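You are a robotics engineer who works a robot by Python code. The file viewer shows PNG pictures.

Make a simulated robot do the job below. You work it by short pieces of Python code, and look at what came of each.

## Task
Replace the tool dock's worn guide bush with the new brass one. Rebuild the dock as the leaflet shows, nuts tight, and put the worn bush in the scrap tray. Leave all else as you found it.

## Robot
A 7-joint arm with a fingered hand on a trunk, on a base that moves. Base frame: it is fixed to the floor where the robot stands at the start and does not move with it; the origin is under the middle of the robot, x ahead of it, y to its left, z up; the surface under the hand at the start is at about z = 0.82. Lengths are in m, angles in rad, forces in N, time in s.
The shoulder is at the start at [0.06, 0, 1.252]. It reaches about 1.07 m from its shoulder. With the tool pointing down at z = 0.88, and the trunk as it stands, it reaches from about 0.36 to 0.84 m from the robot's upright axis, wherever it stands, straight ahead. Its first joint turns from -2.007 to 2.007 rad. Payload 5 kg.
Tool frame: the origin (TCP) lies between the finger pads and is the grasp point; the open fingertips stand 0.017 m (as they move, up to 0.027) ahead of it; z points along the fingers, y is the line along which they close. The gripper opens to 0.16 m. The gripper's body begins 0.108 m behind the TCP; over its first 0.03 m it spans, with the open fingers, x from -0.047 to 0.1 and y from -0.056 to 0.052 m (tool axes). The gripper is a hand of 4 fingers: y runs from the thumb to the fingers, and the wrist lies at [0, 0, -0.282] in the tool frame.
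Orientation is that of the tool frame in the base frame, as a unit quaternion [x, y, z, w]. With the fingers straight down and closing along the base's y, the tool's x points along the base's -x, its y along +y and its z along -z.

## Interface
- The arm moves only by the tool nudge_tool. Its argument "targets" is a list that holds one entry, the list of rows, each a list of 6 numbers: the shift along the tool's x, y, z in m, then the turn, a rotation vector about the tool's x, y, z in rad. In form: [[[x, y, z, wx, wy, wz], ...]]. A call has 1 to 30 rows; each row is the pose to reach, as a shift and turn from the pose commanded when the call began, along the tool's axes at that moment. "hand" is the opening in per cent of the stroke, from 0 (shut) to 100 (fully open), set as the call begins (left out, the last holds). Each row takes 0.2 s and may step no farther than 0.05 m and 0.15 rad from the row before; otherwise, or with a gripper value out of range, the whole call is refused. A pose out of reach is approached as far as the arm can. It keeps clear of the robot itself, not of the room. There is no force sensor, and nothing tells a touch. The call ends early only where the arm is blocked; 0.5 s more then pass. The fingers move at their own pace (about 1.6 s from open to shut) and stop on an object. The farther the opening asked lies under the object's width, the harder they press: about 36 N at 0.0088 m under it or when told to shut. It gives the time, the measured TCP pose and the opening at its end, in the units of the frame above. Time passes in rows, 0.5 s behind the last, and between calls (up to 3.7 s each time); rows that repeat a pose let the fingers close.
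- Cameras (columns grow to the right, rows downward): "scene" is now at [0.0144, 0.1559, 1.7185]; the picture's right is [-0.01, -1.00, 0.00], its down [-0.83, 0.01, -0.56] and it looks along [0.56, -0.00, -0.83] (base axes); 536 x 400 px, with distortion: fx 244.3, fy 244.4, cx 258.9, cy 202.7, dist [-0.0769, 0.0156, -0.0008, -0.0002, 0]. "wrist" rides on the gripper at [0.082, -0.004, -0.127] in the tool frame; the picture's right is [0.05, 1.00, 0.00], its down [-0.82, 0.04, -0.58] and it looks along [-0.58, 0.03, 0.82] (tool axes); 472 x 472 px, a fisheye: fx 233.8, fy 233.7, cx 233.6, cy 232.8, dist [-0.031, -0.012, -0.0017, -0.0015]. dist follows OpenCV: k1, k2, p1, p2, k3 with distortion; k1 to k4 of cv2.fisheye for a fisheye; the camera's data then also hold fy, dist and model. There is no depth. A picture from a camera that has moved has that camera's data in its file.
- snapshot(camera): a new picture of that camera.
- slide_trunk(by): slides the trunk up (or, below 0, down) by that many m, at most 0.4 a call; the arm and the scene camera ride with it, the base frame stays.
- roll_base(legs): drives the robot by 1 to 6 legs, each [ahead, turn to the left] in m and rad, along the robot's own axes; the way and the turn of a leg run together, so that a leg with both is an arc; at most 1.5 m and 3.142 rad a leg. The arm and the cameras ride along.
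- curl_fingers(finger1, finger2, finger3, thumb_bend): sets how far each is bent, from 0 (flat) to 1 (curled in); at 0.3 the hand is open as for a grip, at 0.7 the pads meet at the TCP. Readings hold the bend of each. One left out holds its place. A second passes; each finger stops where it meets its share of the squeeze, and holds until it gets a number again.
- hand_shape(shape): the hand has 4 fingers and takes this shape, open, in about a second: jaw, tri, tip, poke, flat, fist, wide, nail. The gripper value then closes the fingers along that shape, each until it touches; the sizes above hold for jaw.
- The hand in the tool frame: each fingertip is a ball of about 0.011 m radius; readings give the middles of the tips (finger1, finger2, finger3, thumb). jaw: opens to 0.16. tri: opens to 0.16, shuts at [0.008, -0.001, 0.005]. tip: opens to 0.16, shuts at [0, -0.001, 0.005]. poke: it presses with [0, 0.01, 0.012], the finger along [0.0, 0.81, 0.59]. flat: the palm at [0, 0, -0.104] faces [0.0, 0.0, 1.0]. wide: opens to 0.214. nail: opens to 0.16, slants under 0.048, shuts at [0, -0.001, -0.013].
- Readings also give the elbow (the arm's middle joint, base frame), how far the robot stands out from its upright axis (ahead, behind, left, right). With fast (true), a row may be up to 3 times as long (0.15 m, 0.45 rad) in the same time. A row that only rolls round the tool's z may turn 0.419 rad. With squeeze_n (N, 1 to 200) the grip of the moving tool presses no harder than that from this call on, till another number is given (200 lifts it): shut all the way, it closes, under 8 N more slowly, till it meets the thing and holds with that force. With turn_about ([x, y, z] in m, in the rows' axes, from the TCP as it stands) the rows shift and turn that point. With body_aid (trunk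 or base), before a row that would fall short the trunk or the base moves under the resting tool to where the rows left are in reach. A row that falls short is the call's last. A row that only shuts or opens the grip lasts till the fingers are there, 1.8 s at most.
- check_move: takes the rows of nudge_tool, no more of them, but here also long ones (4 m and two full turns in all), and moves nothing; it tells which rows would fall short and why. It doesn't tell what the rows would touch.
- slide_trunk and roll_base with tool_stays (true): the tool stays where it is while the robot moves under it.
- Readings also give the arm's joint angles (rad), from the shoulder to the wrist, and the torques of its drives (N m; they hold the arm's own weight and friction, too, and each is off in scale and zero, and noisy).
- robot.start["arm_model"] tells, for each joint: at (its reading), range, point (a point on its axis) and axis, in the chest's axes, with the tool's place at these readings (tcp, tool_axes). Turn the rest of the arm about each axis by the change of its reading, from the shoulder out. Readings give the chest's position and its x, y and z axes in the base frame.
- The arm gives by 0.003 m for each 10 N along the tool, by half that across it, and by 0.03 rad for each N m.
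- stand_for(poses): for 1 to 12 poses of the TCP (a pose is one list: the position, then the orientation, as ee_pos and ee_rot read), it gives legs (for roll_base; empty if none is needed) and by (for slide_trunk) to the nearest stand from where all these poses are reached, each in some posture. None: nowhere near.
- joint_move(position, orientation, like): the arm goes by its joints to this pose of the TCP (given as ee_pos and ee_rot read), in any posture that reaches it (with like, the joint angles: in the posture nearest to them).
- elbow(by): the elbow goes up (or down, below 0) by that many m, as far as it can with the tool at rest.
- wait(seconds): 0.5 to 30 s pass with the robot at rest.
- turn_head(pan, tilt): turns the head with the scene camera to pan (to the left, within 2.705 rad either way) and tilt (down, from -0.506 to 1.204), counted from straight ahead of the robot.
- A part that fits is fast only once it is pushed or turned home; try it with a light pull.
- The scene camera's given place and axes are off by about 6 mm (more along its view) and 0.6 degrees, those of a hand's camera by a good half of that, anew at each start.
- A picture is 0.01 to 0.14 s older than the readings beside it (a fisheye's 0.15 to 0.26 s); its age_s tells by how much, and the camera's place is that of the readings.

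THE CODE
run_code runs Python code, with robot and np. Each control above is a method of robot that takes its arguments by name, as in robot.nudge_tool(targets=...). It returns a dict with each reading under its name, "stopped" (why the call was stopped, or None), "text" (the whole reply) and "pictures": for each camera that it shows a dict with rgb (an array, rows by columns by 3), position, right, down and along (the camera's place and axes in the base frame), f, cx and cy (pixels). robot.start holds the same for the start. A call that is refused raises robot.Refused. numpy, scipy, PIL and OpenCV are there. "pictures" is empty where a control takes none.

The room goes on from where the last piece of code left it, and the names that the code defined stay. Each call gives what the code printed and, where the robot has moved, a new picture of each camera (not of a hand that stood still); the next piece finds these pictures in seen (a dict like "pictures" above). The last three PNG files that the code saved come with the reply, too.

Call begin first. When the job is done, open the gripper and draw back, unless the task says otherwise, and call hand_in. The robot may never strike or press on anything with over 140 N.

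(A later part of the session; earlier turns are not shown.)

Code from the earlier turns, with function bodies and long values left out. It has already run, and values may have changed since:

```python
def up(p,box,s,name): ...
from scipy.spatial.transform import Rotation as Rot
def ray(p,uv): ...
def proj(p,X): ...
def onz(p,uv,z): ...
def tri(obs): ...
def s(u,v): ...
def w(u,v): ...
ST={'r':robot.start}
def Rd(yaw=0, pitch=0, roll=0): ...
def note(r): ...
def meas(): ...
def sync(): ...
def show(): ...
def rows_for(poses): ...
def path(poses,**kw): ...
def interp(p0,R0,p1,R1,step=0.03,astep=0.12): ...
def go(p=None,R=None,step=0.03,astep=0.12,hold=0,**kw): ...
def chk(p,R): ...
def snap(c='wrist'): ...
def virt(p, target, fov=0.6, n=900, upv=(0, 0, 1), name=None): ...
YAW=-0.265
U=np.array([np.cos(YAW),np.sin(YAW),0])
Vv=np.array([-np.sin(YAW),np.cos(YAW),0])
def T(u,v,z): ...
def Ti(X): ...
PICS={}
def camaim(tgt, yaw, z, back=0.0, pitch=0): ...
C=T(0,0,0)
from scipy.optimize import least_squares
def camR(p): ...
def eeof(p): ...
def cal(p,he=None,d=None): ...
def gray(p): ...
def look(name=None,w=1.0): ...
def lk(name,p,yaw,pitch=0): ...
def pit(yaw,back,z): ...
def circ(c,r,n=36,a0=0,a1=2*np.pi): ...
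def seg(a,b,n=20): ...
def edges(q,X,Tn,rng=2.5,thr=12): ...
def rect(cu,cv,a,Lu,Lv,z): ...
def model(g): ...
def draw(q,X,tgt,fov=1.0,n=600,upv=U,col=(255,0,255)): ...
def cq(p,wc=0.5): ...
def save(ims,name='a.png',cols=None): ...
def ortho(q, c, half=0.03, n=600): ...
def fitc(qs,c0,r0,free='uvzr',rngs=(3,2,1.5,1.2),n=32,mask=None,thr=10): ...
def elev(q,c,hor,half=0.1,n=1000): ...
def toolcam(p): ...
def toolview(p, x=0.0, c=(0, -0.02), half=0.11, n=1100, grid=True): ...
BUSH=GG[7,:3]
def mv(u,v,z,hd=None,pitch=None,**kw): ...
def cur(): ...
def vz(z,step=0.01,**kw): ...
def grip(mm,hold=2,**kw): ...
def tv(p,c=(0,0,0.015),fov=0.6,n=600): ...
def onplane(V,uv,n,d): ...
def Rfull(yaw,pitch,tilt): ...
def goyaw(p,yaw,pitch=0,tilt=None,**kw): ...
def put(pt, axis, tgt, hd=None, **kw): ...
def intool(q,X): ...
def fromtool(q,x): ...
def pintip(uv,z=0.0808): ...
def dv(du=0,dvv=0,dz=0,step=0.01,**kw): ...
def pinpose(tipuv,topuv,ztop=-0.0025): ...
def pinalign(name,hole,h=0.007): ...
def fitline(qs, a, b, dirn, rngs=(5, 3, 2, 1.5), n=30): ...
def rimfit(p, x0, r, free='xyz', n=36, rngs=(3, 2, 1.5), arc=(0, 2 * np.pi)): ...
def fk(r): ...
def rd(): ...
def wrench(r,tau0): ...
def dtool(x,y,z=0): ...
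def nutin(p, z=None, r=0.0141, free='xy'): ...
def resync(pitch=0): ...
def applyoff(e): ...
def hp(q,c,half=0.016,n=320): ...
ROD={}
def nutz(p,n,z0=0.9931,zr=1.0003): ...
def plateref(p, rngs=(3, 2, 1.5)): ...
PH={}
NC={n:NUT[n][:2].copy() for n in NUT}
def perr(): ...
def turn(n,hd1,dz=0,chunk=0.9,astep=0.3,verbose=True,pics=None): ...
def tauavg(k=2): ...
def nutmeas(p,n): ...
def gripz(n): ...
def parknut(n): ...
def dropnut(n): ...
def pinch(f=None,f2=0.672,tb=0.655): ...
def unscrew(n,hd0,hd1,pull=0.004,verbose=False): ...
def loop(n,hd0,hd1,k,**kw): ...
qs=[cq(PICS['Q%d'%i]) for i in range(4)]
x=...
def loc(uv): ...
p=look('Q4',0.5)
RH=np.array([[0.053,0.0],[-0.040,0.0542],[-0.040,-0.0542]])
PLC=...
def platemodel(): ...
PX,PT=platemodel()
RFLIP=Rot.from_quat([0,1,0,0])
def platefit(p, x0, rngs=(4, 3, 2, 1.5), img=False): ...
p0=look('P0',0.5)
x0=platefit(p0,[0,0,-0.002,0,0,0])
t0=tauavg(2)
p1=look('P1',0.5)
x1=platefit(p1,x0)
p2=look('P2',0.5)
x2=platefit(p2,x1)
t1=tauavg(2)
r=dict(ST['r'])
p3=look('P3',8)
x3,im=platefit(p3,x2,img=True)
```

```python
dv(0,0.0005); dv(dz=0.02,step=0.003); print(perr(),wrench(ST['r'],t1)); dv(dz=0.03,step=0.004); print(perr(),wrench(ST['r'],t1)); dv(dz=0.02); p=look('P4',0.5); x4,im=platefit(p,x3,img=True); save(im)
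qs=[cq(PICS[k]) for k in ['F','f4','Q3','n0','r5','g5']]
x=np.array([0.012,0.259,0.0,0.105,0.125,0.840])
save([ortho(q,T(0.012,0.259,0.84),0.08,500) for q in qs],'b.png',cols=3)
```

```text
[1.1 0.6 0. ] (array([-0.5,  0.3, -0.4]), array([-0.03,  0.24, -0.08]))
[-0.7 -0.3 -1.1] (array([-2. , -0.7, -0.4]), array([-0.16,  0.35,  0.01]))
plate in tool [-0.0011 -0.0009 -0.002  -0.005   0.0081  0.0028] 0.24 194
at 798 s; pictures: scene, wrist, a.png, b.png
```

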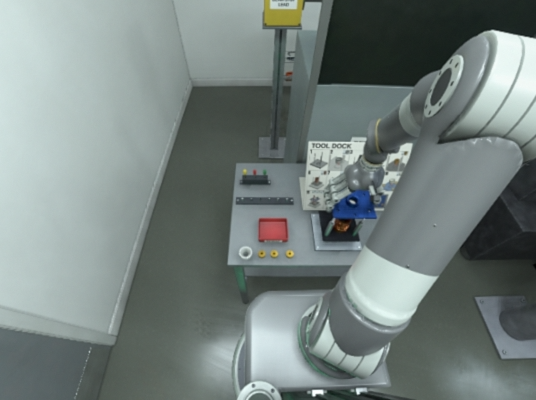

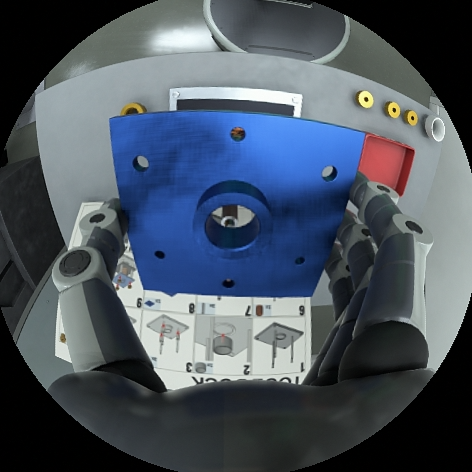

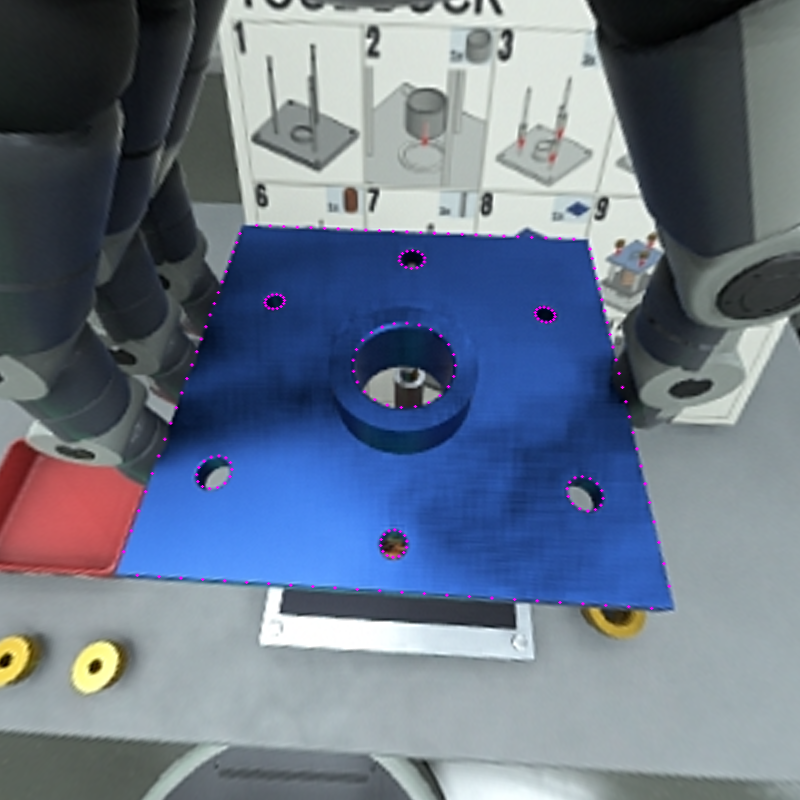

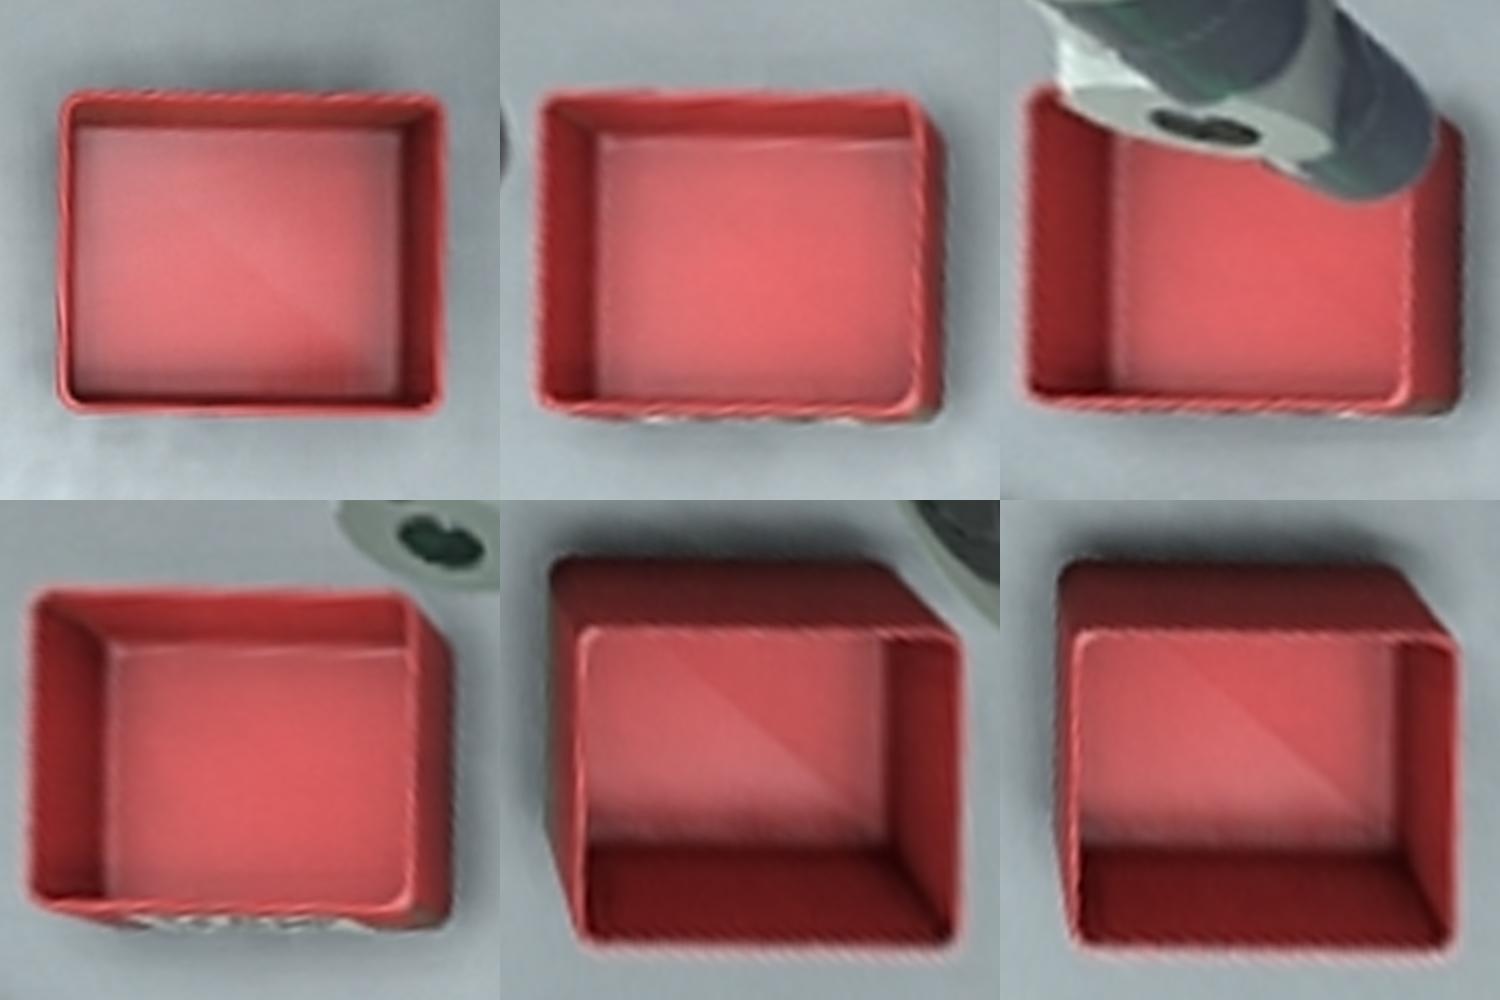

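```python
def o2(q,c,half,n,px): 
    return proj(q,np.array(c)+(n/2-px[1])/(n/2)*half*U+(n/2-px[0])/(n/2)*half*Vv)[0]
c=T(0.012,0.259,0.84); KK=[]
for l in [[(64,94),(40,96),(29,94),(33,92),(82,130),(80,134)],[(443,98),(417,96),None,(412,96),(461,135),(458,136)],[(440,411),(414,411),(405,409),(409,410),(456,447),(452,448)],[(60,407),(38,406),(29,406),(30,405),(80,444),(74,446)]]:
    X,e=tri([(q,o2(q,c,0.08,500,px)) for q,px in zip(qs,l) if px]); KK.append(Ti(X)); print(Ti(X),np.abs(e).max())
TRAY=np.mean(KK,0); print(TRAY)
mv(TRAY[0],TRAY[1],1.03); vz(0.90,0.025); p=look('P5',0.5); x5=platefit(p,x4); show()
```

```text
[0.0579 0.3178 0.8507] 1.5
[0.0573 0.2013 0.8503] 1.0
[-0.0398  0.2023  0.8497] 1.0
[-0.0387  0.3188  0.8502] 0.8
[0.0092 0.26   0.8502]
plate in tool [-0.0005 -0.0009 -0.0024 -0.0062  0.0043  0.0006] 0.21 191
t 802.6 pos [0.6176 0.2179 0.8991] err mm [ 0.6 -0.7 -0.9] rot err [ 0.002 -0.002  0.002] w 0.139 q [-0.094, 0.654, 0.134, 2.142, -0.332, 0.414, -1.236]
at 803 s; pictures: scene, wrist
```

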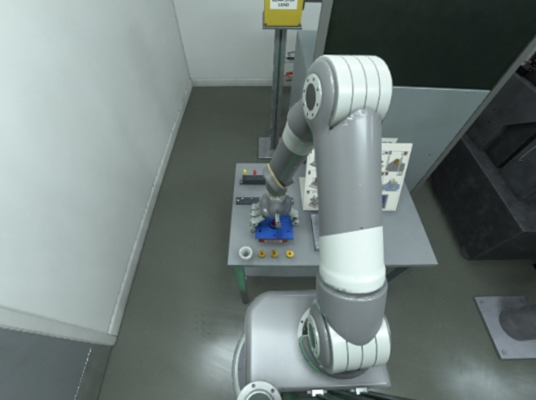

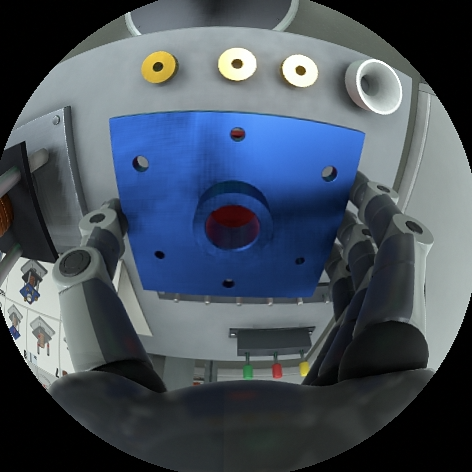

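```python
def Fz(t0,k=2):
    t1=tauavg(k); r=dict(ST['r']); r['joint torques']=t1; return wrench(r,t0)[0]
def touchdown(z_start,z_min,step=0.001,thr=3.5):
    vz(z_start,0.006); t0=tauavg(3); z=z_start
    while z>z_min+1e-6:
        z-=step; vz(z); F=Fz(t0); print('  z %.4f'%z,F,perr())
        if F[2]>thr: return True
    return False
print(touchdown(0.859,0.852,thr=4.5)); p=look('P6',0); x6=platefit(p,x5)
```

```text
z 0.8580 [ 0.3 -0.2 -0.9] [0.9 1.4 0.5]
  z 0.8570 [ 0.  -0.6  0.6] [0.7 1.5 0.1]
  z 0.8560 [-0.2 -0.6  2.3] [ 0.  -0.2  0.8]
  z 0.8550 [ 0.1 -0.4  2.4] [-0.1 -0.1  0.2]
  z 0.8540 [-0.8  0.   4.6] [-0.1 -0.1 -0.7]
True
plate in tool [-0.0008 -0.0008 -0.0027 -0.0023  0.0017  0.0031] 0.18 189
at 813 s; pictures: scene, wrist
```

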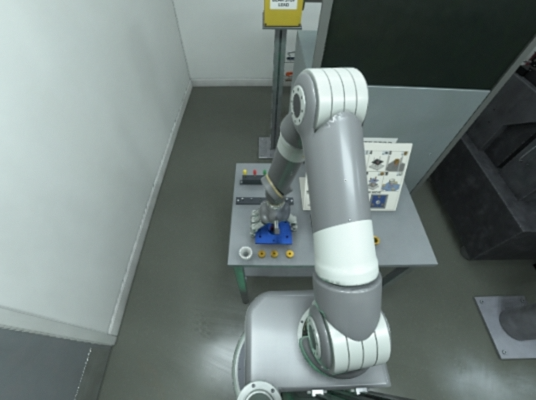

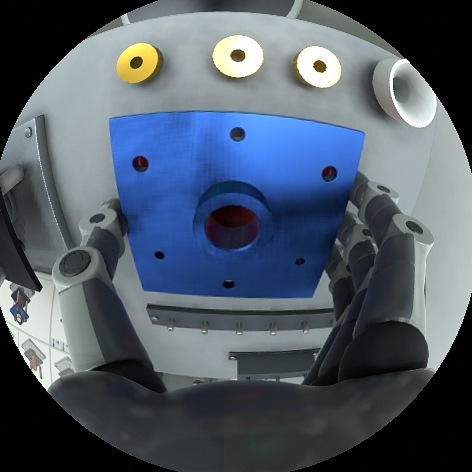

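```python
vz(0.8548); grip(160,2); p=look('P7',0.5); x7=platefit(p,x6); PLPARK=(cur().copy(),ST['yaw']-YAW,x7)
vz(0.90,0.01); p=look('P8',0.5); x8=platefit(p,x7+np.array([0,0,0.0452,0,0,0]))
vz(1.04,0.03)
for i,hd in enumerate([0,-1.57,-3.14,-4.71]):
    lk('R%d'%i,camaim(C,YAW+hd,1.035,0.08),YAW+hd)
qs=[cq(PICS['R%d'%i]) for i in range(4)]
save([virt(q,T(0,0,0.95),0.9,800,upv=U)['rgb'] for q in qs],cols=2)
```

```text
plate in tool [-0.0007 -0.001  -0.0038  0.0008  0.0014  0.0033] 0.19 197
plate in tool [-0.0007 -0.0008  0.0418  0.0019  0.0006  0.0029] 0.19 204
at 834 s; pictures: scene, wrist, a.png
```

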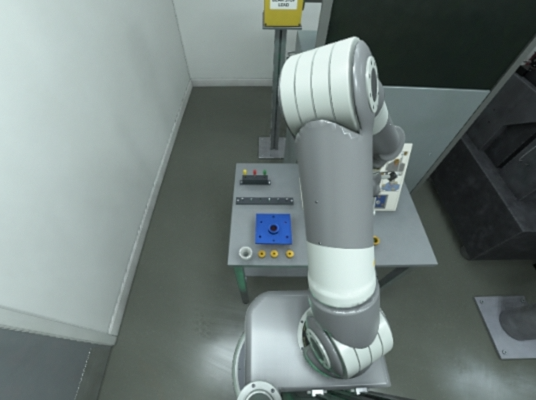

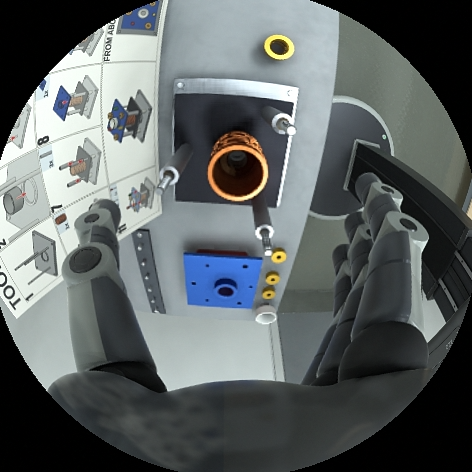

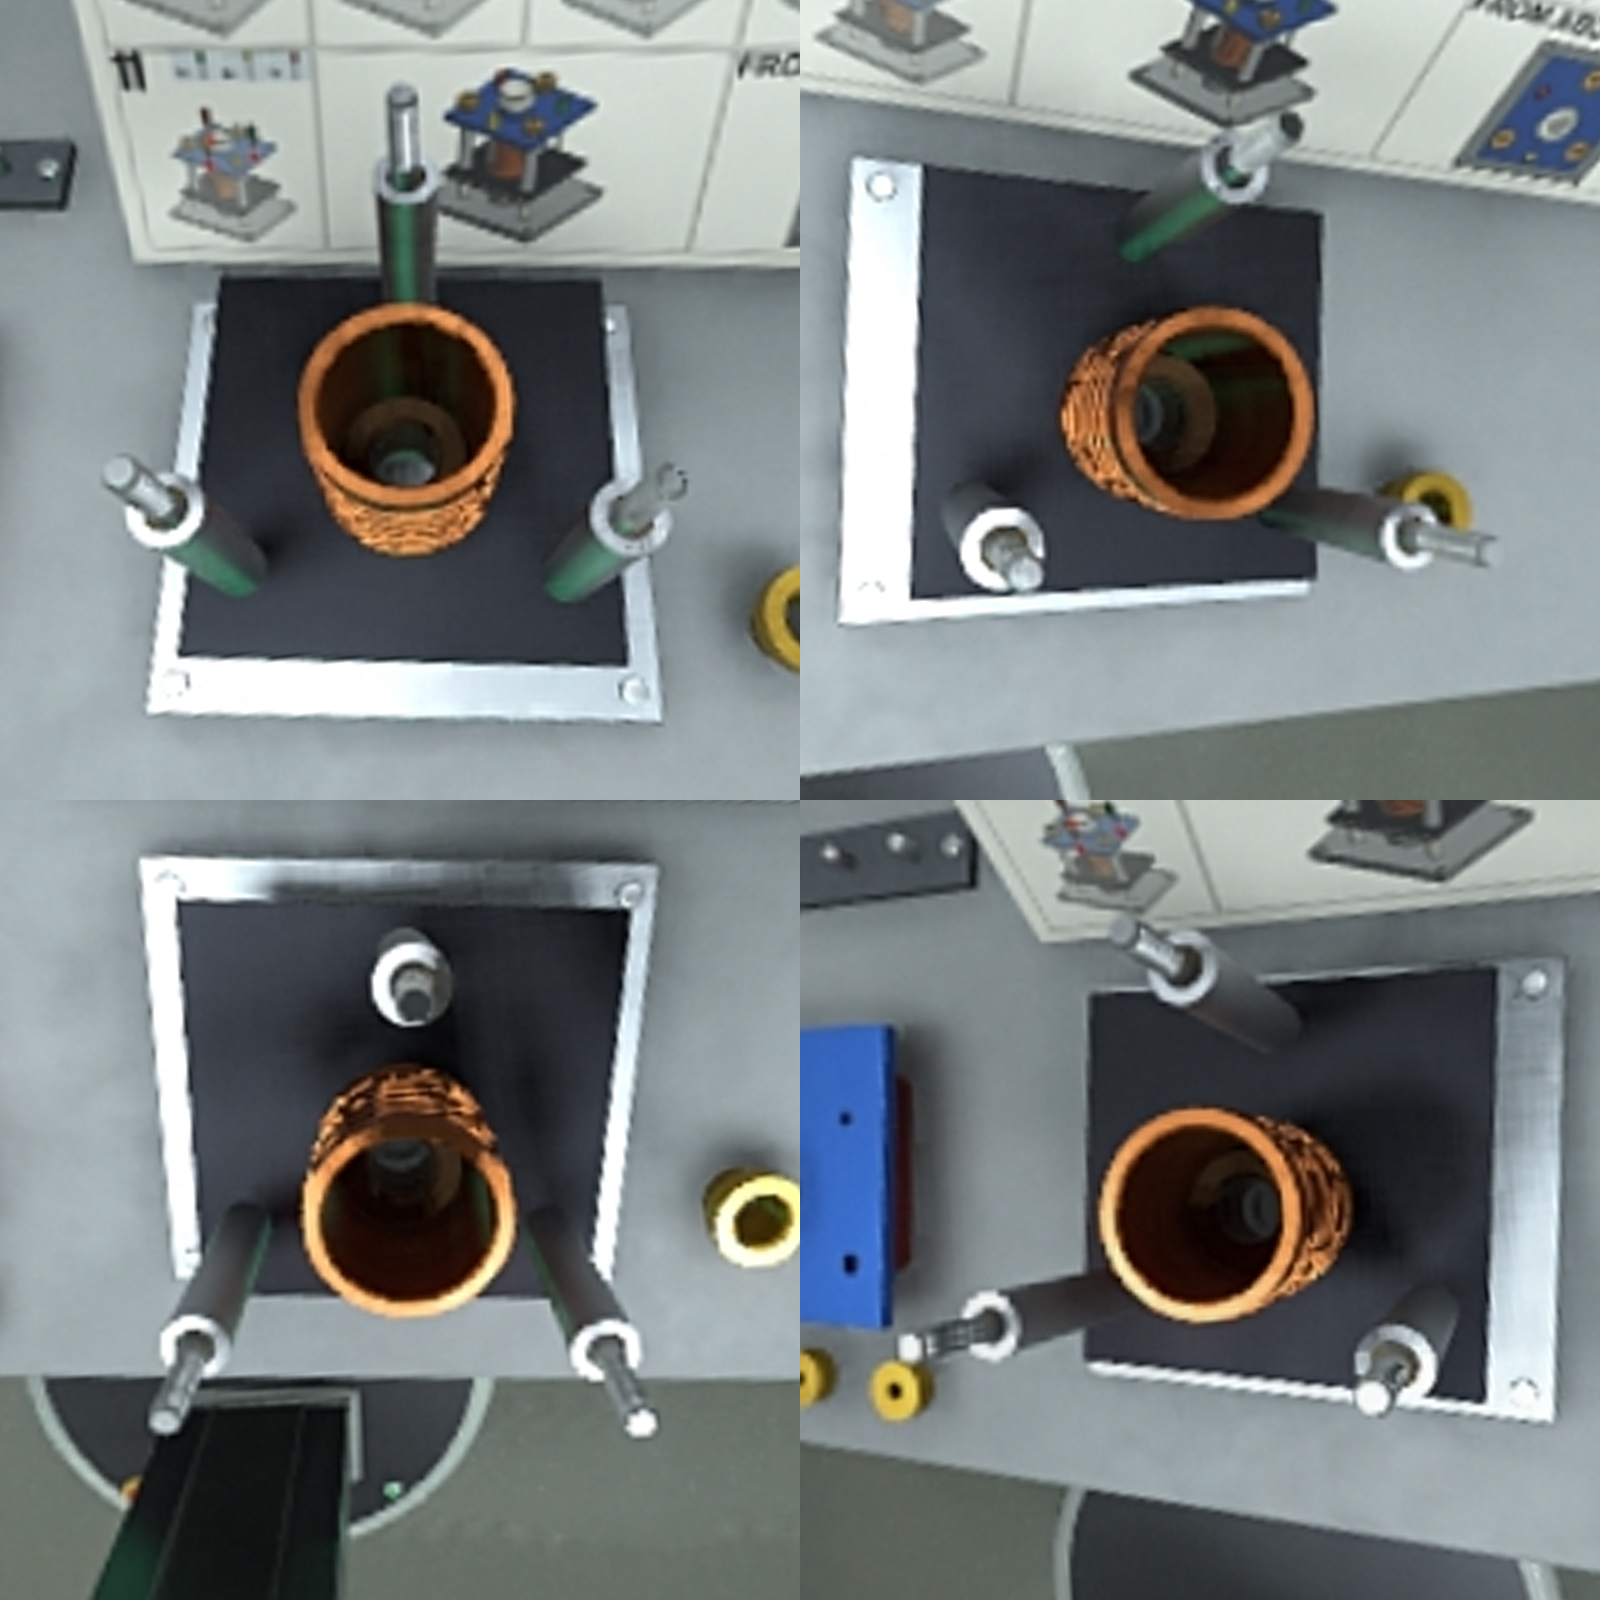

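```python
SL=fitc(qs,(-0.004,0,0.966),0.0265,rngs=(5,4,3,2,1.5)); print('sleeve outer',SL)
print('sleeve inner',fitc(qs,SL[0][:3],0.0225,rngs=(2,1.5)))
for n in NC: print('spacer',n,fitc(qs,np.r_[NC[n],0.968],0.009,n=20),fitc(qs,ROD[n][:3],0.0028,rngs=(1.5,1.2),n=12))
x=np.array([0.005,-0.0007,-0.0182,0.1379,0.1439,0.881])
def m(x):
    K=rect(*x); L=[seg(K[i],K[(i+1)%4],24) for i in range(4)]; return np.vstack([l[0] for l in L]),np.vstack([l[1] for l in L])
for rng in (3,2,1.5):
    E=[edges(q,*m(x),rng) for q in qs]
    x=least_squares(lambda x:np.concatenate([((proj(q,m(x)[0][ok])-e[ok])*nn[ok]).sum(1) for q,(e,nn,ok) in zip(qs,E)]),x,loss='cauchy',f_scale=0.3,x_scale=0.001).x
print('black',x); BLK=x.copy()
def gam(im,g=0.5): return (255*(im/255.)**g).astype(np.uint8)
save([gam(ortho(q,T(-0.004,0,0.910),0.035,450)) for q in qs])
qb=[cq(PICS[k]) for k in ['R2','R3','Q0','Q1','t0']]
print('new bush',fitc(qb,BUSH,0.019),fitc(qb,BUSH,0.011))
save([virt(cq(PICS[k]),T(*BUSH[:2],0.84),0.25,450)['rgb'] for k in ['R0','R2','R3','f0']],'b.png')
```

```text
sleeve outer (array([-0.0032, -0.0019,  0.9647,  0.0246]), 0.37, 108)
sleeve inner (array([-0.0035, -0.0018,  0.9578,  0.0232]), 0.18, 126)
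spacer B (array([ 0.0579, -0.0022,  0.9686,  0.0091]), 0.25, 70) (array([ 0.0577, -0.0016,  1.001 ,  0.0029]), 0.26, 46)
spacer FL (array([-0.0338,  0.054 ,  0.9686,  0.0091]), 0.24, 72) (array([-0.0339,  0.0538,  1.0008,  0.003 ]), 0.19, 45)
spacer FR (array([-0.0362, -0.0537,  0.9684,  0.009 ]), 0.23, 70) (array([-0.0358, -0.0537,  1.001 ,  0.003 ]), 0.13, 40)
black [ 0.0053 -0.0011 -0.021   0.1373  0.143   0.8832]
new bush (array([-0.0477, -0.1475,  0.8517,  0.0191]), 0.16, 160) (array([-0.0477, -0.1478,  0.8507,  0.012 ]), 0.19, 160)
at 834 s; pictures: a.png, b.png
```

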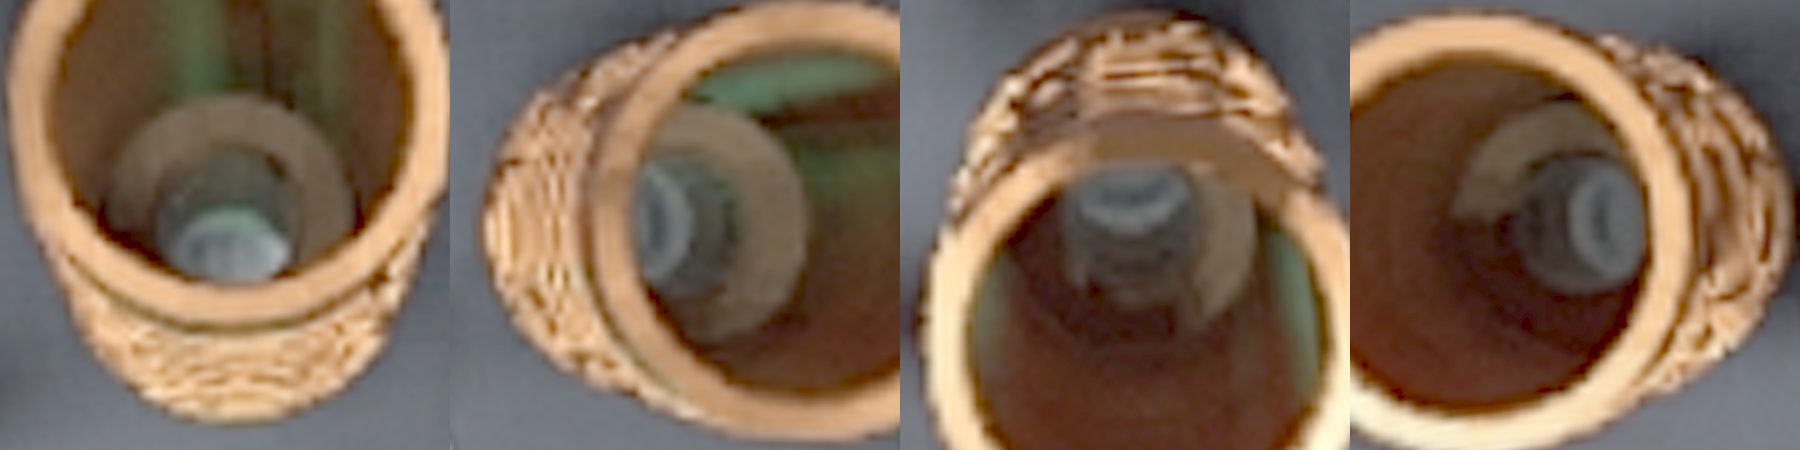

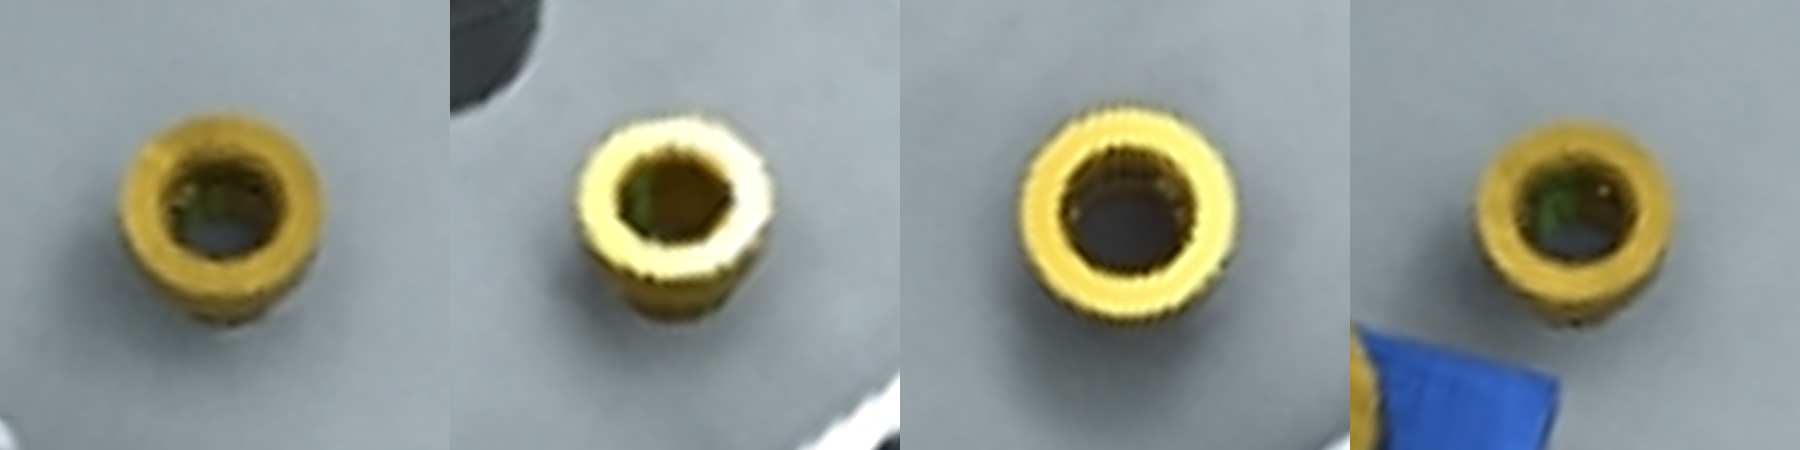

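```python
Vs=[virt(q,T(0,0,0.95),0.9,800,upv=U) for q in qs]
X,e=tri(list(zip(Vs,[(407,407),(413,413),(408,415),(400,416)]))); print(Ti(X),e)
SL=fitc(qs,Ti(X),0.027,rngs=(1.5,1.2)); SLi=fitc(qs,Ti(X),0.023,rngs=(1.5,1.2)); print(SL,SLi)
save([draw(q,np.vstack([circ(T(*SL[0][:3]),SL[0][3])[0],circ(T(*SLi[0][:3]),SLi[0][3])[0]]),T(*SL[0][:3]),0.4,450) for q in qs])
vz(1.06); note(robot.hand_shape(shape='tip')); grip(68); mv(*SL[0][:2],1.06,0,astep=0.3); vz(1.03); p=look('sl0'); q=cq(p)
f=fitc([q],SLi[0][:3],SLi[0][3],'uv',rngs=(2,1.5)); print(f,intool(q,T(*f[0][:3])))
```

```text
[-0.0035 -0.0019  0.954 ] [array([-0.,  0.]), array([-0.9, -0. ]), array([-0.5,  2.5]), array([ 1.5, -2.4])]
(array([-0.0034, -0.0018,  0.9587,  0.0274]), 0.19, 118) (array([-0.0035, -0.0018,  0.9578,  0.0232]), 0.18, 126)
(array([-0.0042, -0.002 ,  0.9578,  0.0232]), 0.19, 32) [ 0.0004 -0.0001  0.0722]
at 845 s; pictures: scene, wrist, a.png
```

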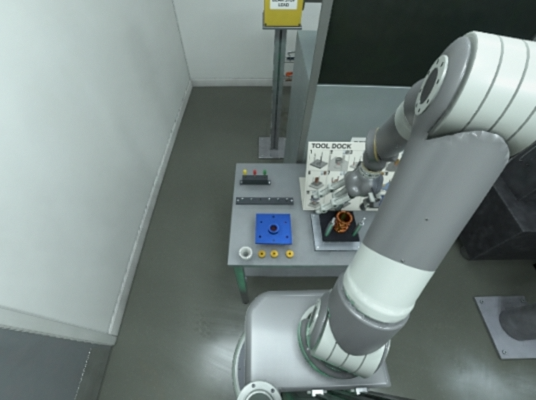

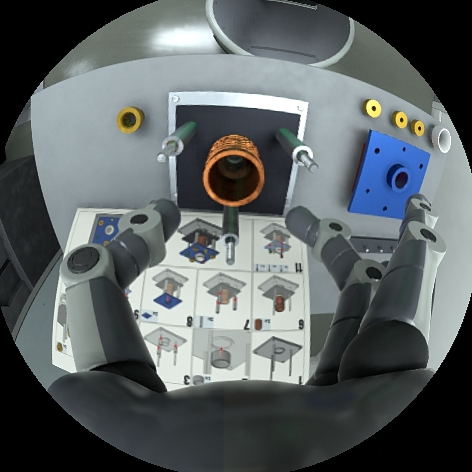

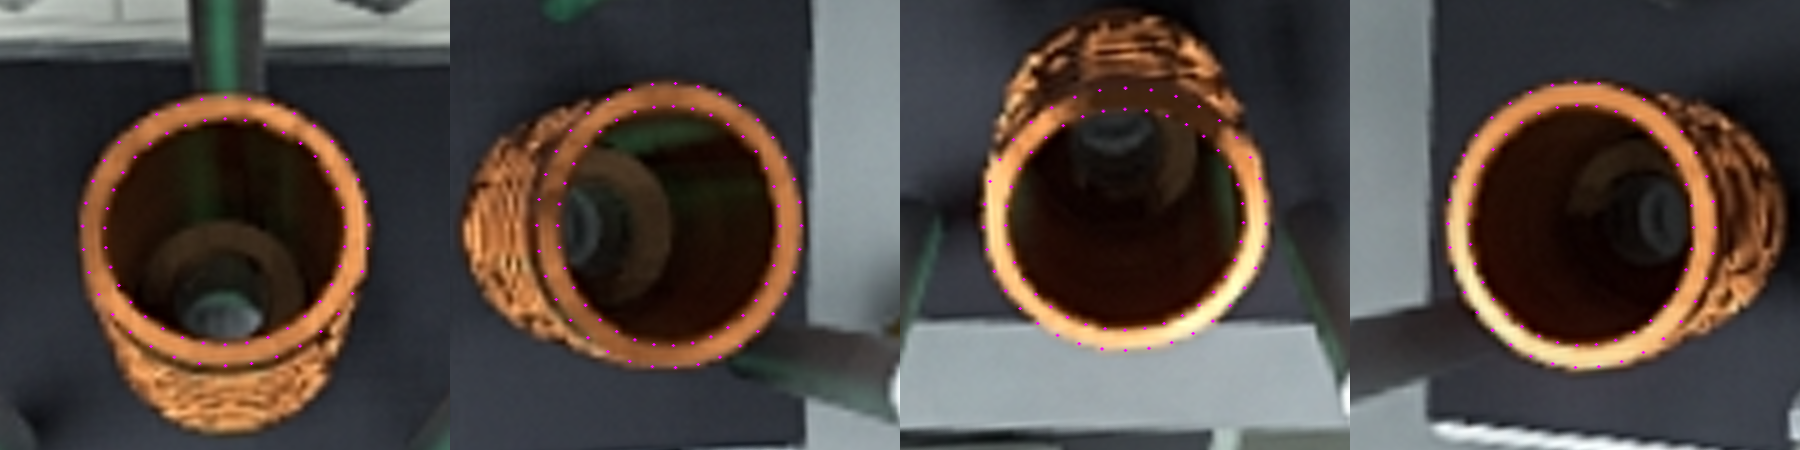

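```python
t0=tauavg(2); vz(0.975,0.012); print(Fz(t0,1),perr()); vz(0.953,0.007); print(Fz(t0,1),perr()); p0=look('sl1',0)
def slfit(p,z=-0.005,free='xyzab'): return rimfit(p,(0,0,z),0.0232,free,rngs=(2,1.5,1.2))
print(slfit(p0))
grip(0,2,squeeze_n=10); rd(); note(robot.curl_fingers(finger1=0,finger3=0)); rd(); p1=look('sl2',0.5); print(slfit(p1),Fz(t0,1),perr())
dv(dz=0.008,step=0.003); p2=look('sl3',0.5); print(slfit(p2),Fz(t0,1),perr())
save([tv(x,(0,0,0.02),0.9,600)['rgb'] for x in (p0,p1,p2)])
```

```text
[ 2.3  0.1 -3.3] [-0.5  0.   0.3]
[ 2.   0.5 -3.3] [0.3 0.1 0.3]
(array([ 0.0002,  0.0001, -0.004 ,  0.0352,  0.0211,  0.0232]), 0.14, 35)
  t 850.8 w 0.0502 bend [0.13, 0.58, 0.13, 0.57] tips [[0.0297, 0.1116, -0.004], [0.0001, 0.036, 0.0061], [-0.0299, 0.1116, -0.0042], [0.0008, -0.0368, 0.0035]] tau [0.12, -20.34, -0.09, -7.69, 0.07, 0.24, 0.01]
  t 851.7 w 0.1456 bend [0.06, 0.58, 0.07, 0.58] tips [[0.0304, 0.1199, -0.0106], [-0.0003, 0.0353, 0.0058], [-0.0306, 0.1169, -0.0088], [0.0008, -0.0368, 0.0035]] tau [-0.78, -21.14, -1.0, -7.43, -0.09, 0.24, 0.09]
(array([ 0.0002, -0.0002, -0.0044,  0.0402,  0.0179,  0.0232]), 0.12, 35) [ 2.2  0.8 -3.6] [0.3 0.3 0.6]
(array([-0.0005, -0.0002, -0.0034,  0.0013, -0.0382,  0.0232]), 0.21, 33) [ 2.1  0.5 -8.3] [ 0.5 -0.7  0. ]
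at 855 s; pictures: scene, wrist, a.png
```

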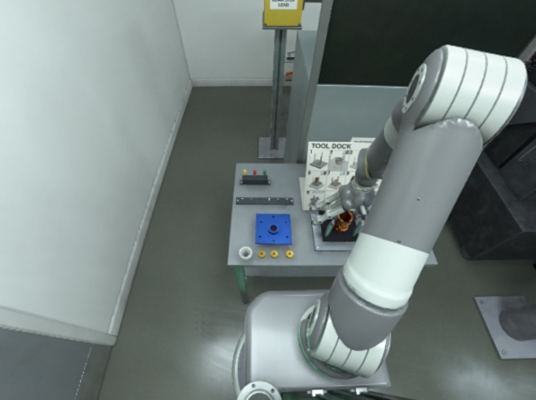

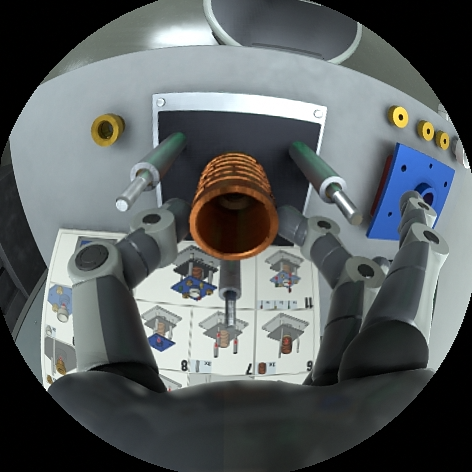

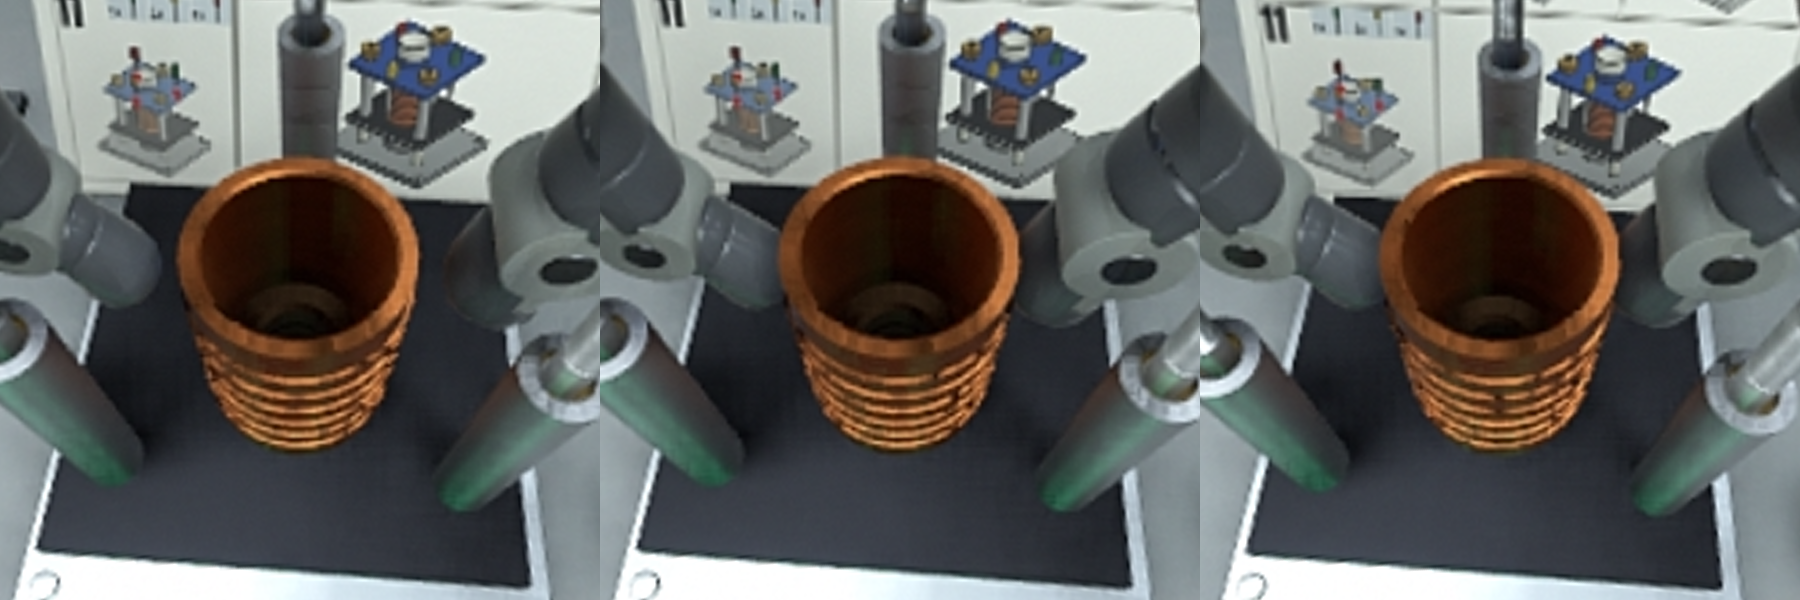

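```python
dv(dz=0.03,step=0.004); p=look('sl4',0.5); print(slfit(p),perr()); vz(1.095,0.012)
mv(0.02,-0.32,1.095,0); vz(0.91,0.025); pa=look('sl5',0.5); print(slfit(pa)); show()
touchdown(0.896,0.888,thr=3.5); pb=look('sl6',0)
save([tv(x,(0,0,0.02),0.9,600)['rgb'] for x in (p,pa,pb)])
```

```text
(array([ 0.0014,  0.0001, -0.0067, -0.0105,  0.0078,  0.0232]), 0.14, 29) [-0.5  0.5 -0.5]
(array([ 0.0005,  0.0001, -0.0053, -0.0157,  0.0004,  0.0232]), 0.24, 32)
t 864.7 pos [ 0.4762 -0.3449  0.91  ] err mm [ 0.7 -0.8  0. ] rot err [-0.    -0.002  0.   ] w 0.1465 q [0.798, 0.977, -0.059, 1.356, -0.18, 0.942, -2.698]
  z 0.8950 [ 0.2  0.2 -0.3] [-0.2  0.3 -0.1]
  z 0.8940 [ 0.1 -0.3  0.3] [-1.   0.5 -1.4]
  z 0.8930 [ 0.3 -0.   0.6] [ 0.2 -0.3 -0.5]
  z 0.8920 [ 0.4 -0.1  0.4] [-0.  -0.   0.8]
  z 0.8910 [ 0.1 -0.   2.3] [-0.1 -0.3  0. ]
  z 0.8900 [-0.5 -0.7  4.4] [-0.1 -0.3 -0.7]
at 876 s; pictures: scene, wrist, a.png
```

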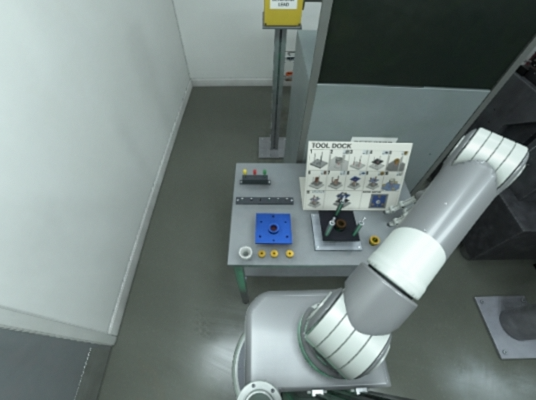

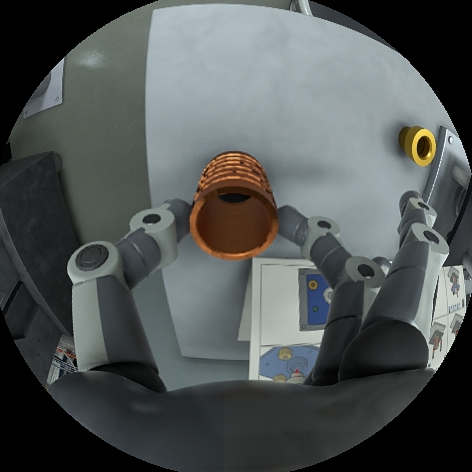

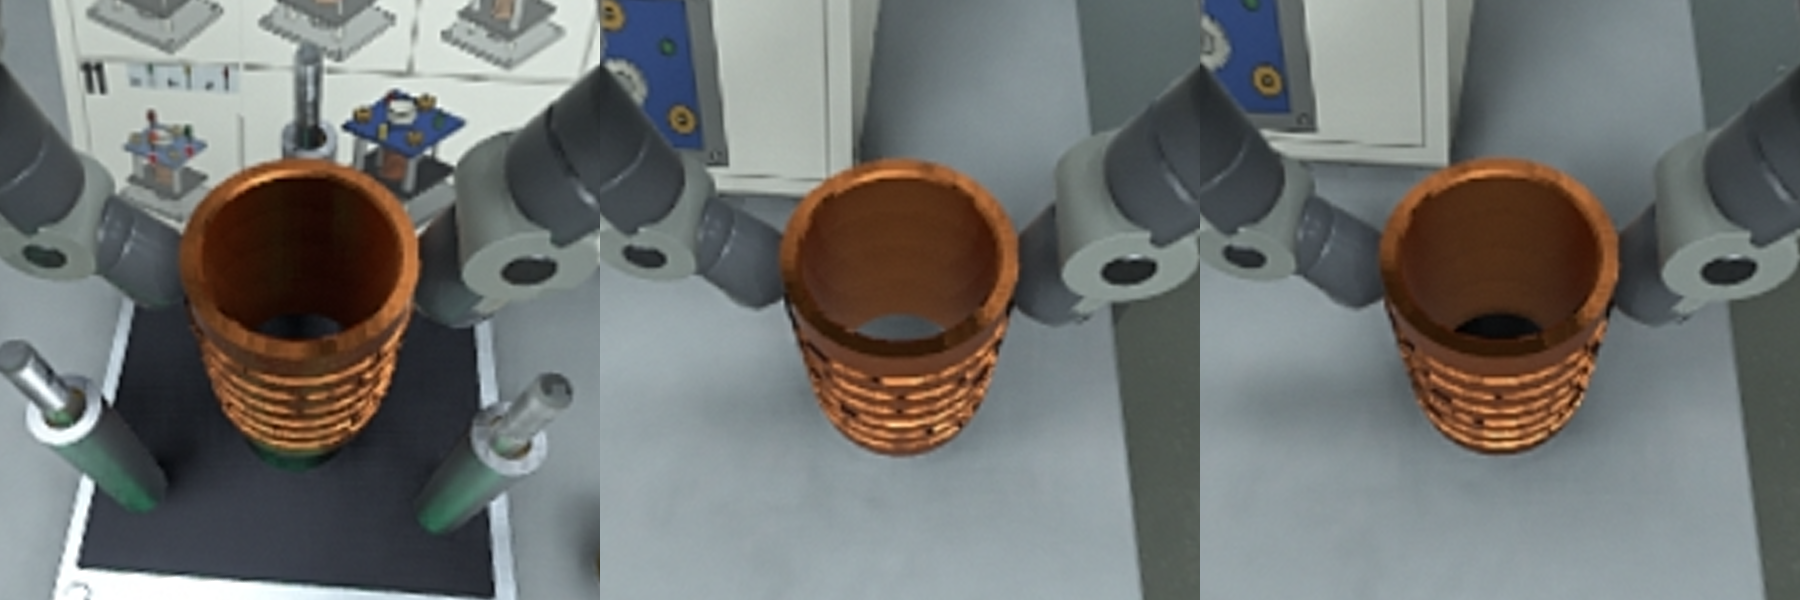

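```python
vz(0.8912); grip(68,2); p=look('sl7',0.5); print(slfit(p)); SLPARK=cur().copy()
vz(0.93,0.008); p=look('sl8',0.5); print(fitc([cq(p),cq(PICS['sl7'])],(0.02,-0.32,0.896),0.0232,'uvz'))
vz(1.06,0.03); grip(48)
for i,hd in enumerate([0,-1.57,-3.14,-4.71]):
    lk('W%d'%i,camaim(C,YAW+hd,1.03,0.10),YAW+hd)
qs=[cq(PICS['W%d'%i]) for i in range(4)]
save([gam(virt(q,T(-0.004,0,0.90),0.3,450,upv=U)['rgb'],0.6) for q in qs])
mv(-0.004,0.13,1.05,-1.57,0.3); lk('W4',T(0.008,0.15,0.97),YAW-1.57,0.55); q=cq(PICS['W4']); print(Ti(q['position'])); show()
save(gam(elev(q,T(-0.004,0,0.91),-U,0.05,900),0.6),'b.png')
```

```text
(array([ 0.0008,  0.0002, -0.0061, -0.02  ,  0.0119,  0.0232]), 0.15, 31)
(array([ 0.019 , -0.3199,  0.8976,  0.0232]), 0.19, 53)
[0.0037 0.2822 1.0332]
t 907.5 pos [0.5861 0.1133 0.9691] err mm [-0.9  0.6 -0.9] rot err [ 0.001 -0.001 -0.001] w 0.0483 q [-0.798, 0.677, -0.572, 2.128, -0.489, 0.714, 0.386]
at 907 s; pictures: scene, wrist, a.png, b.png
```

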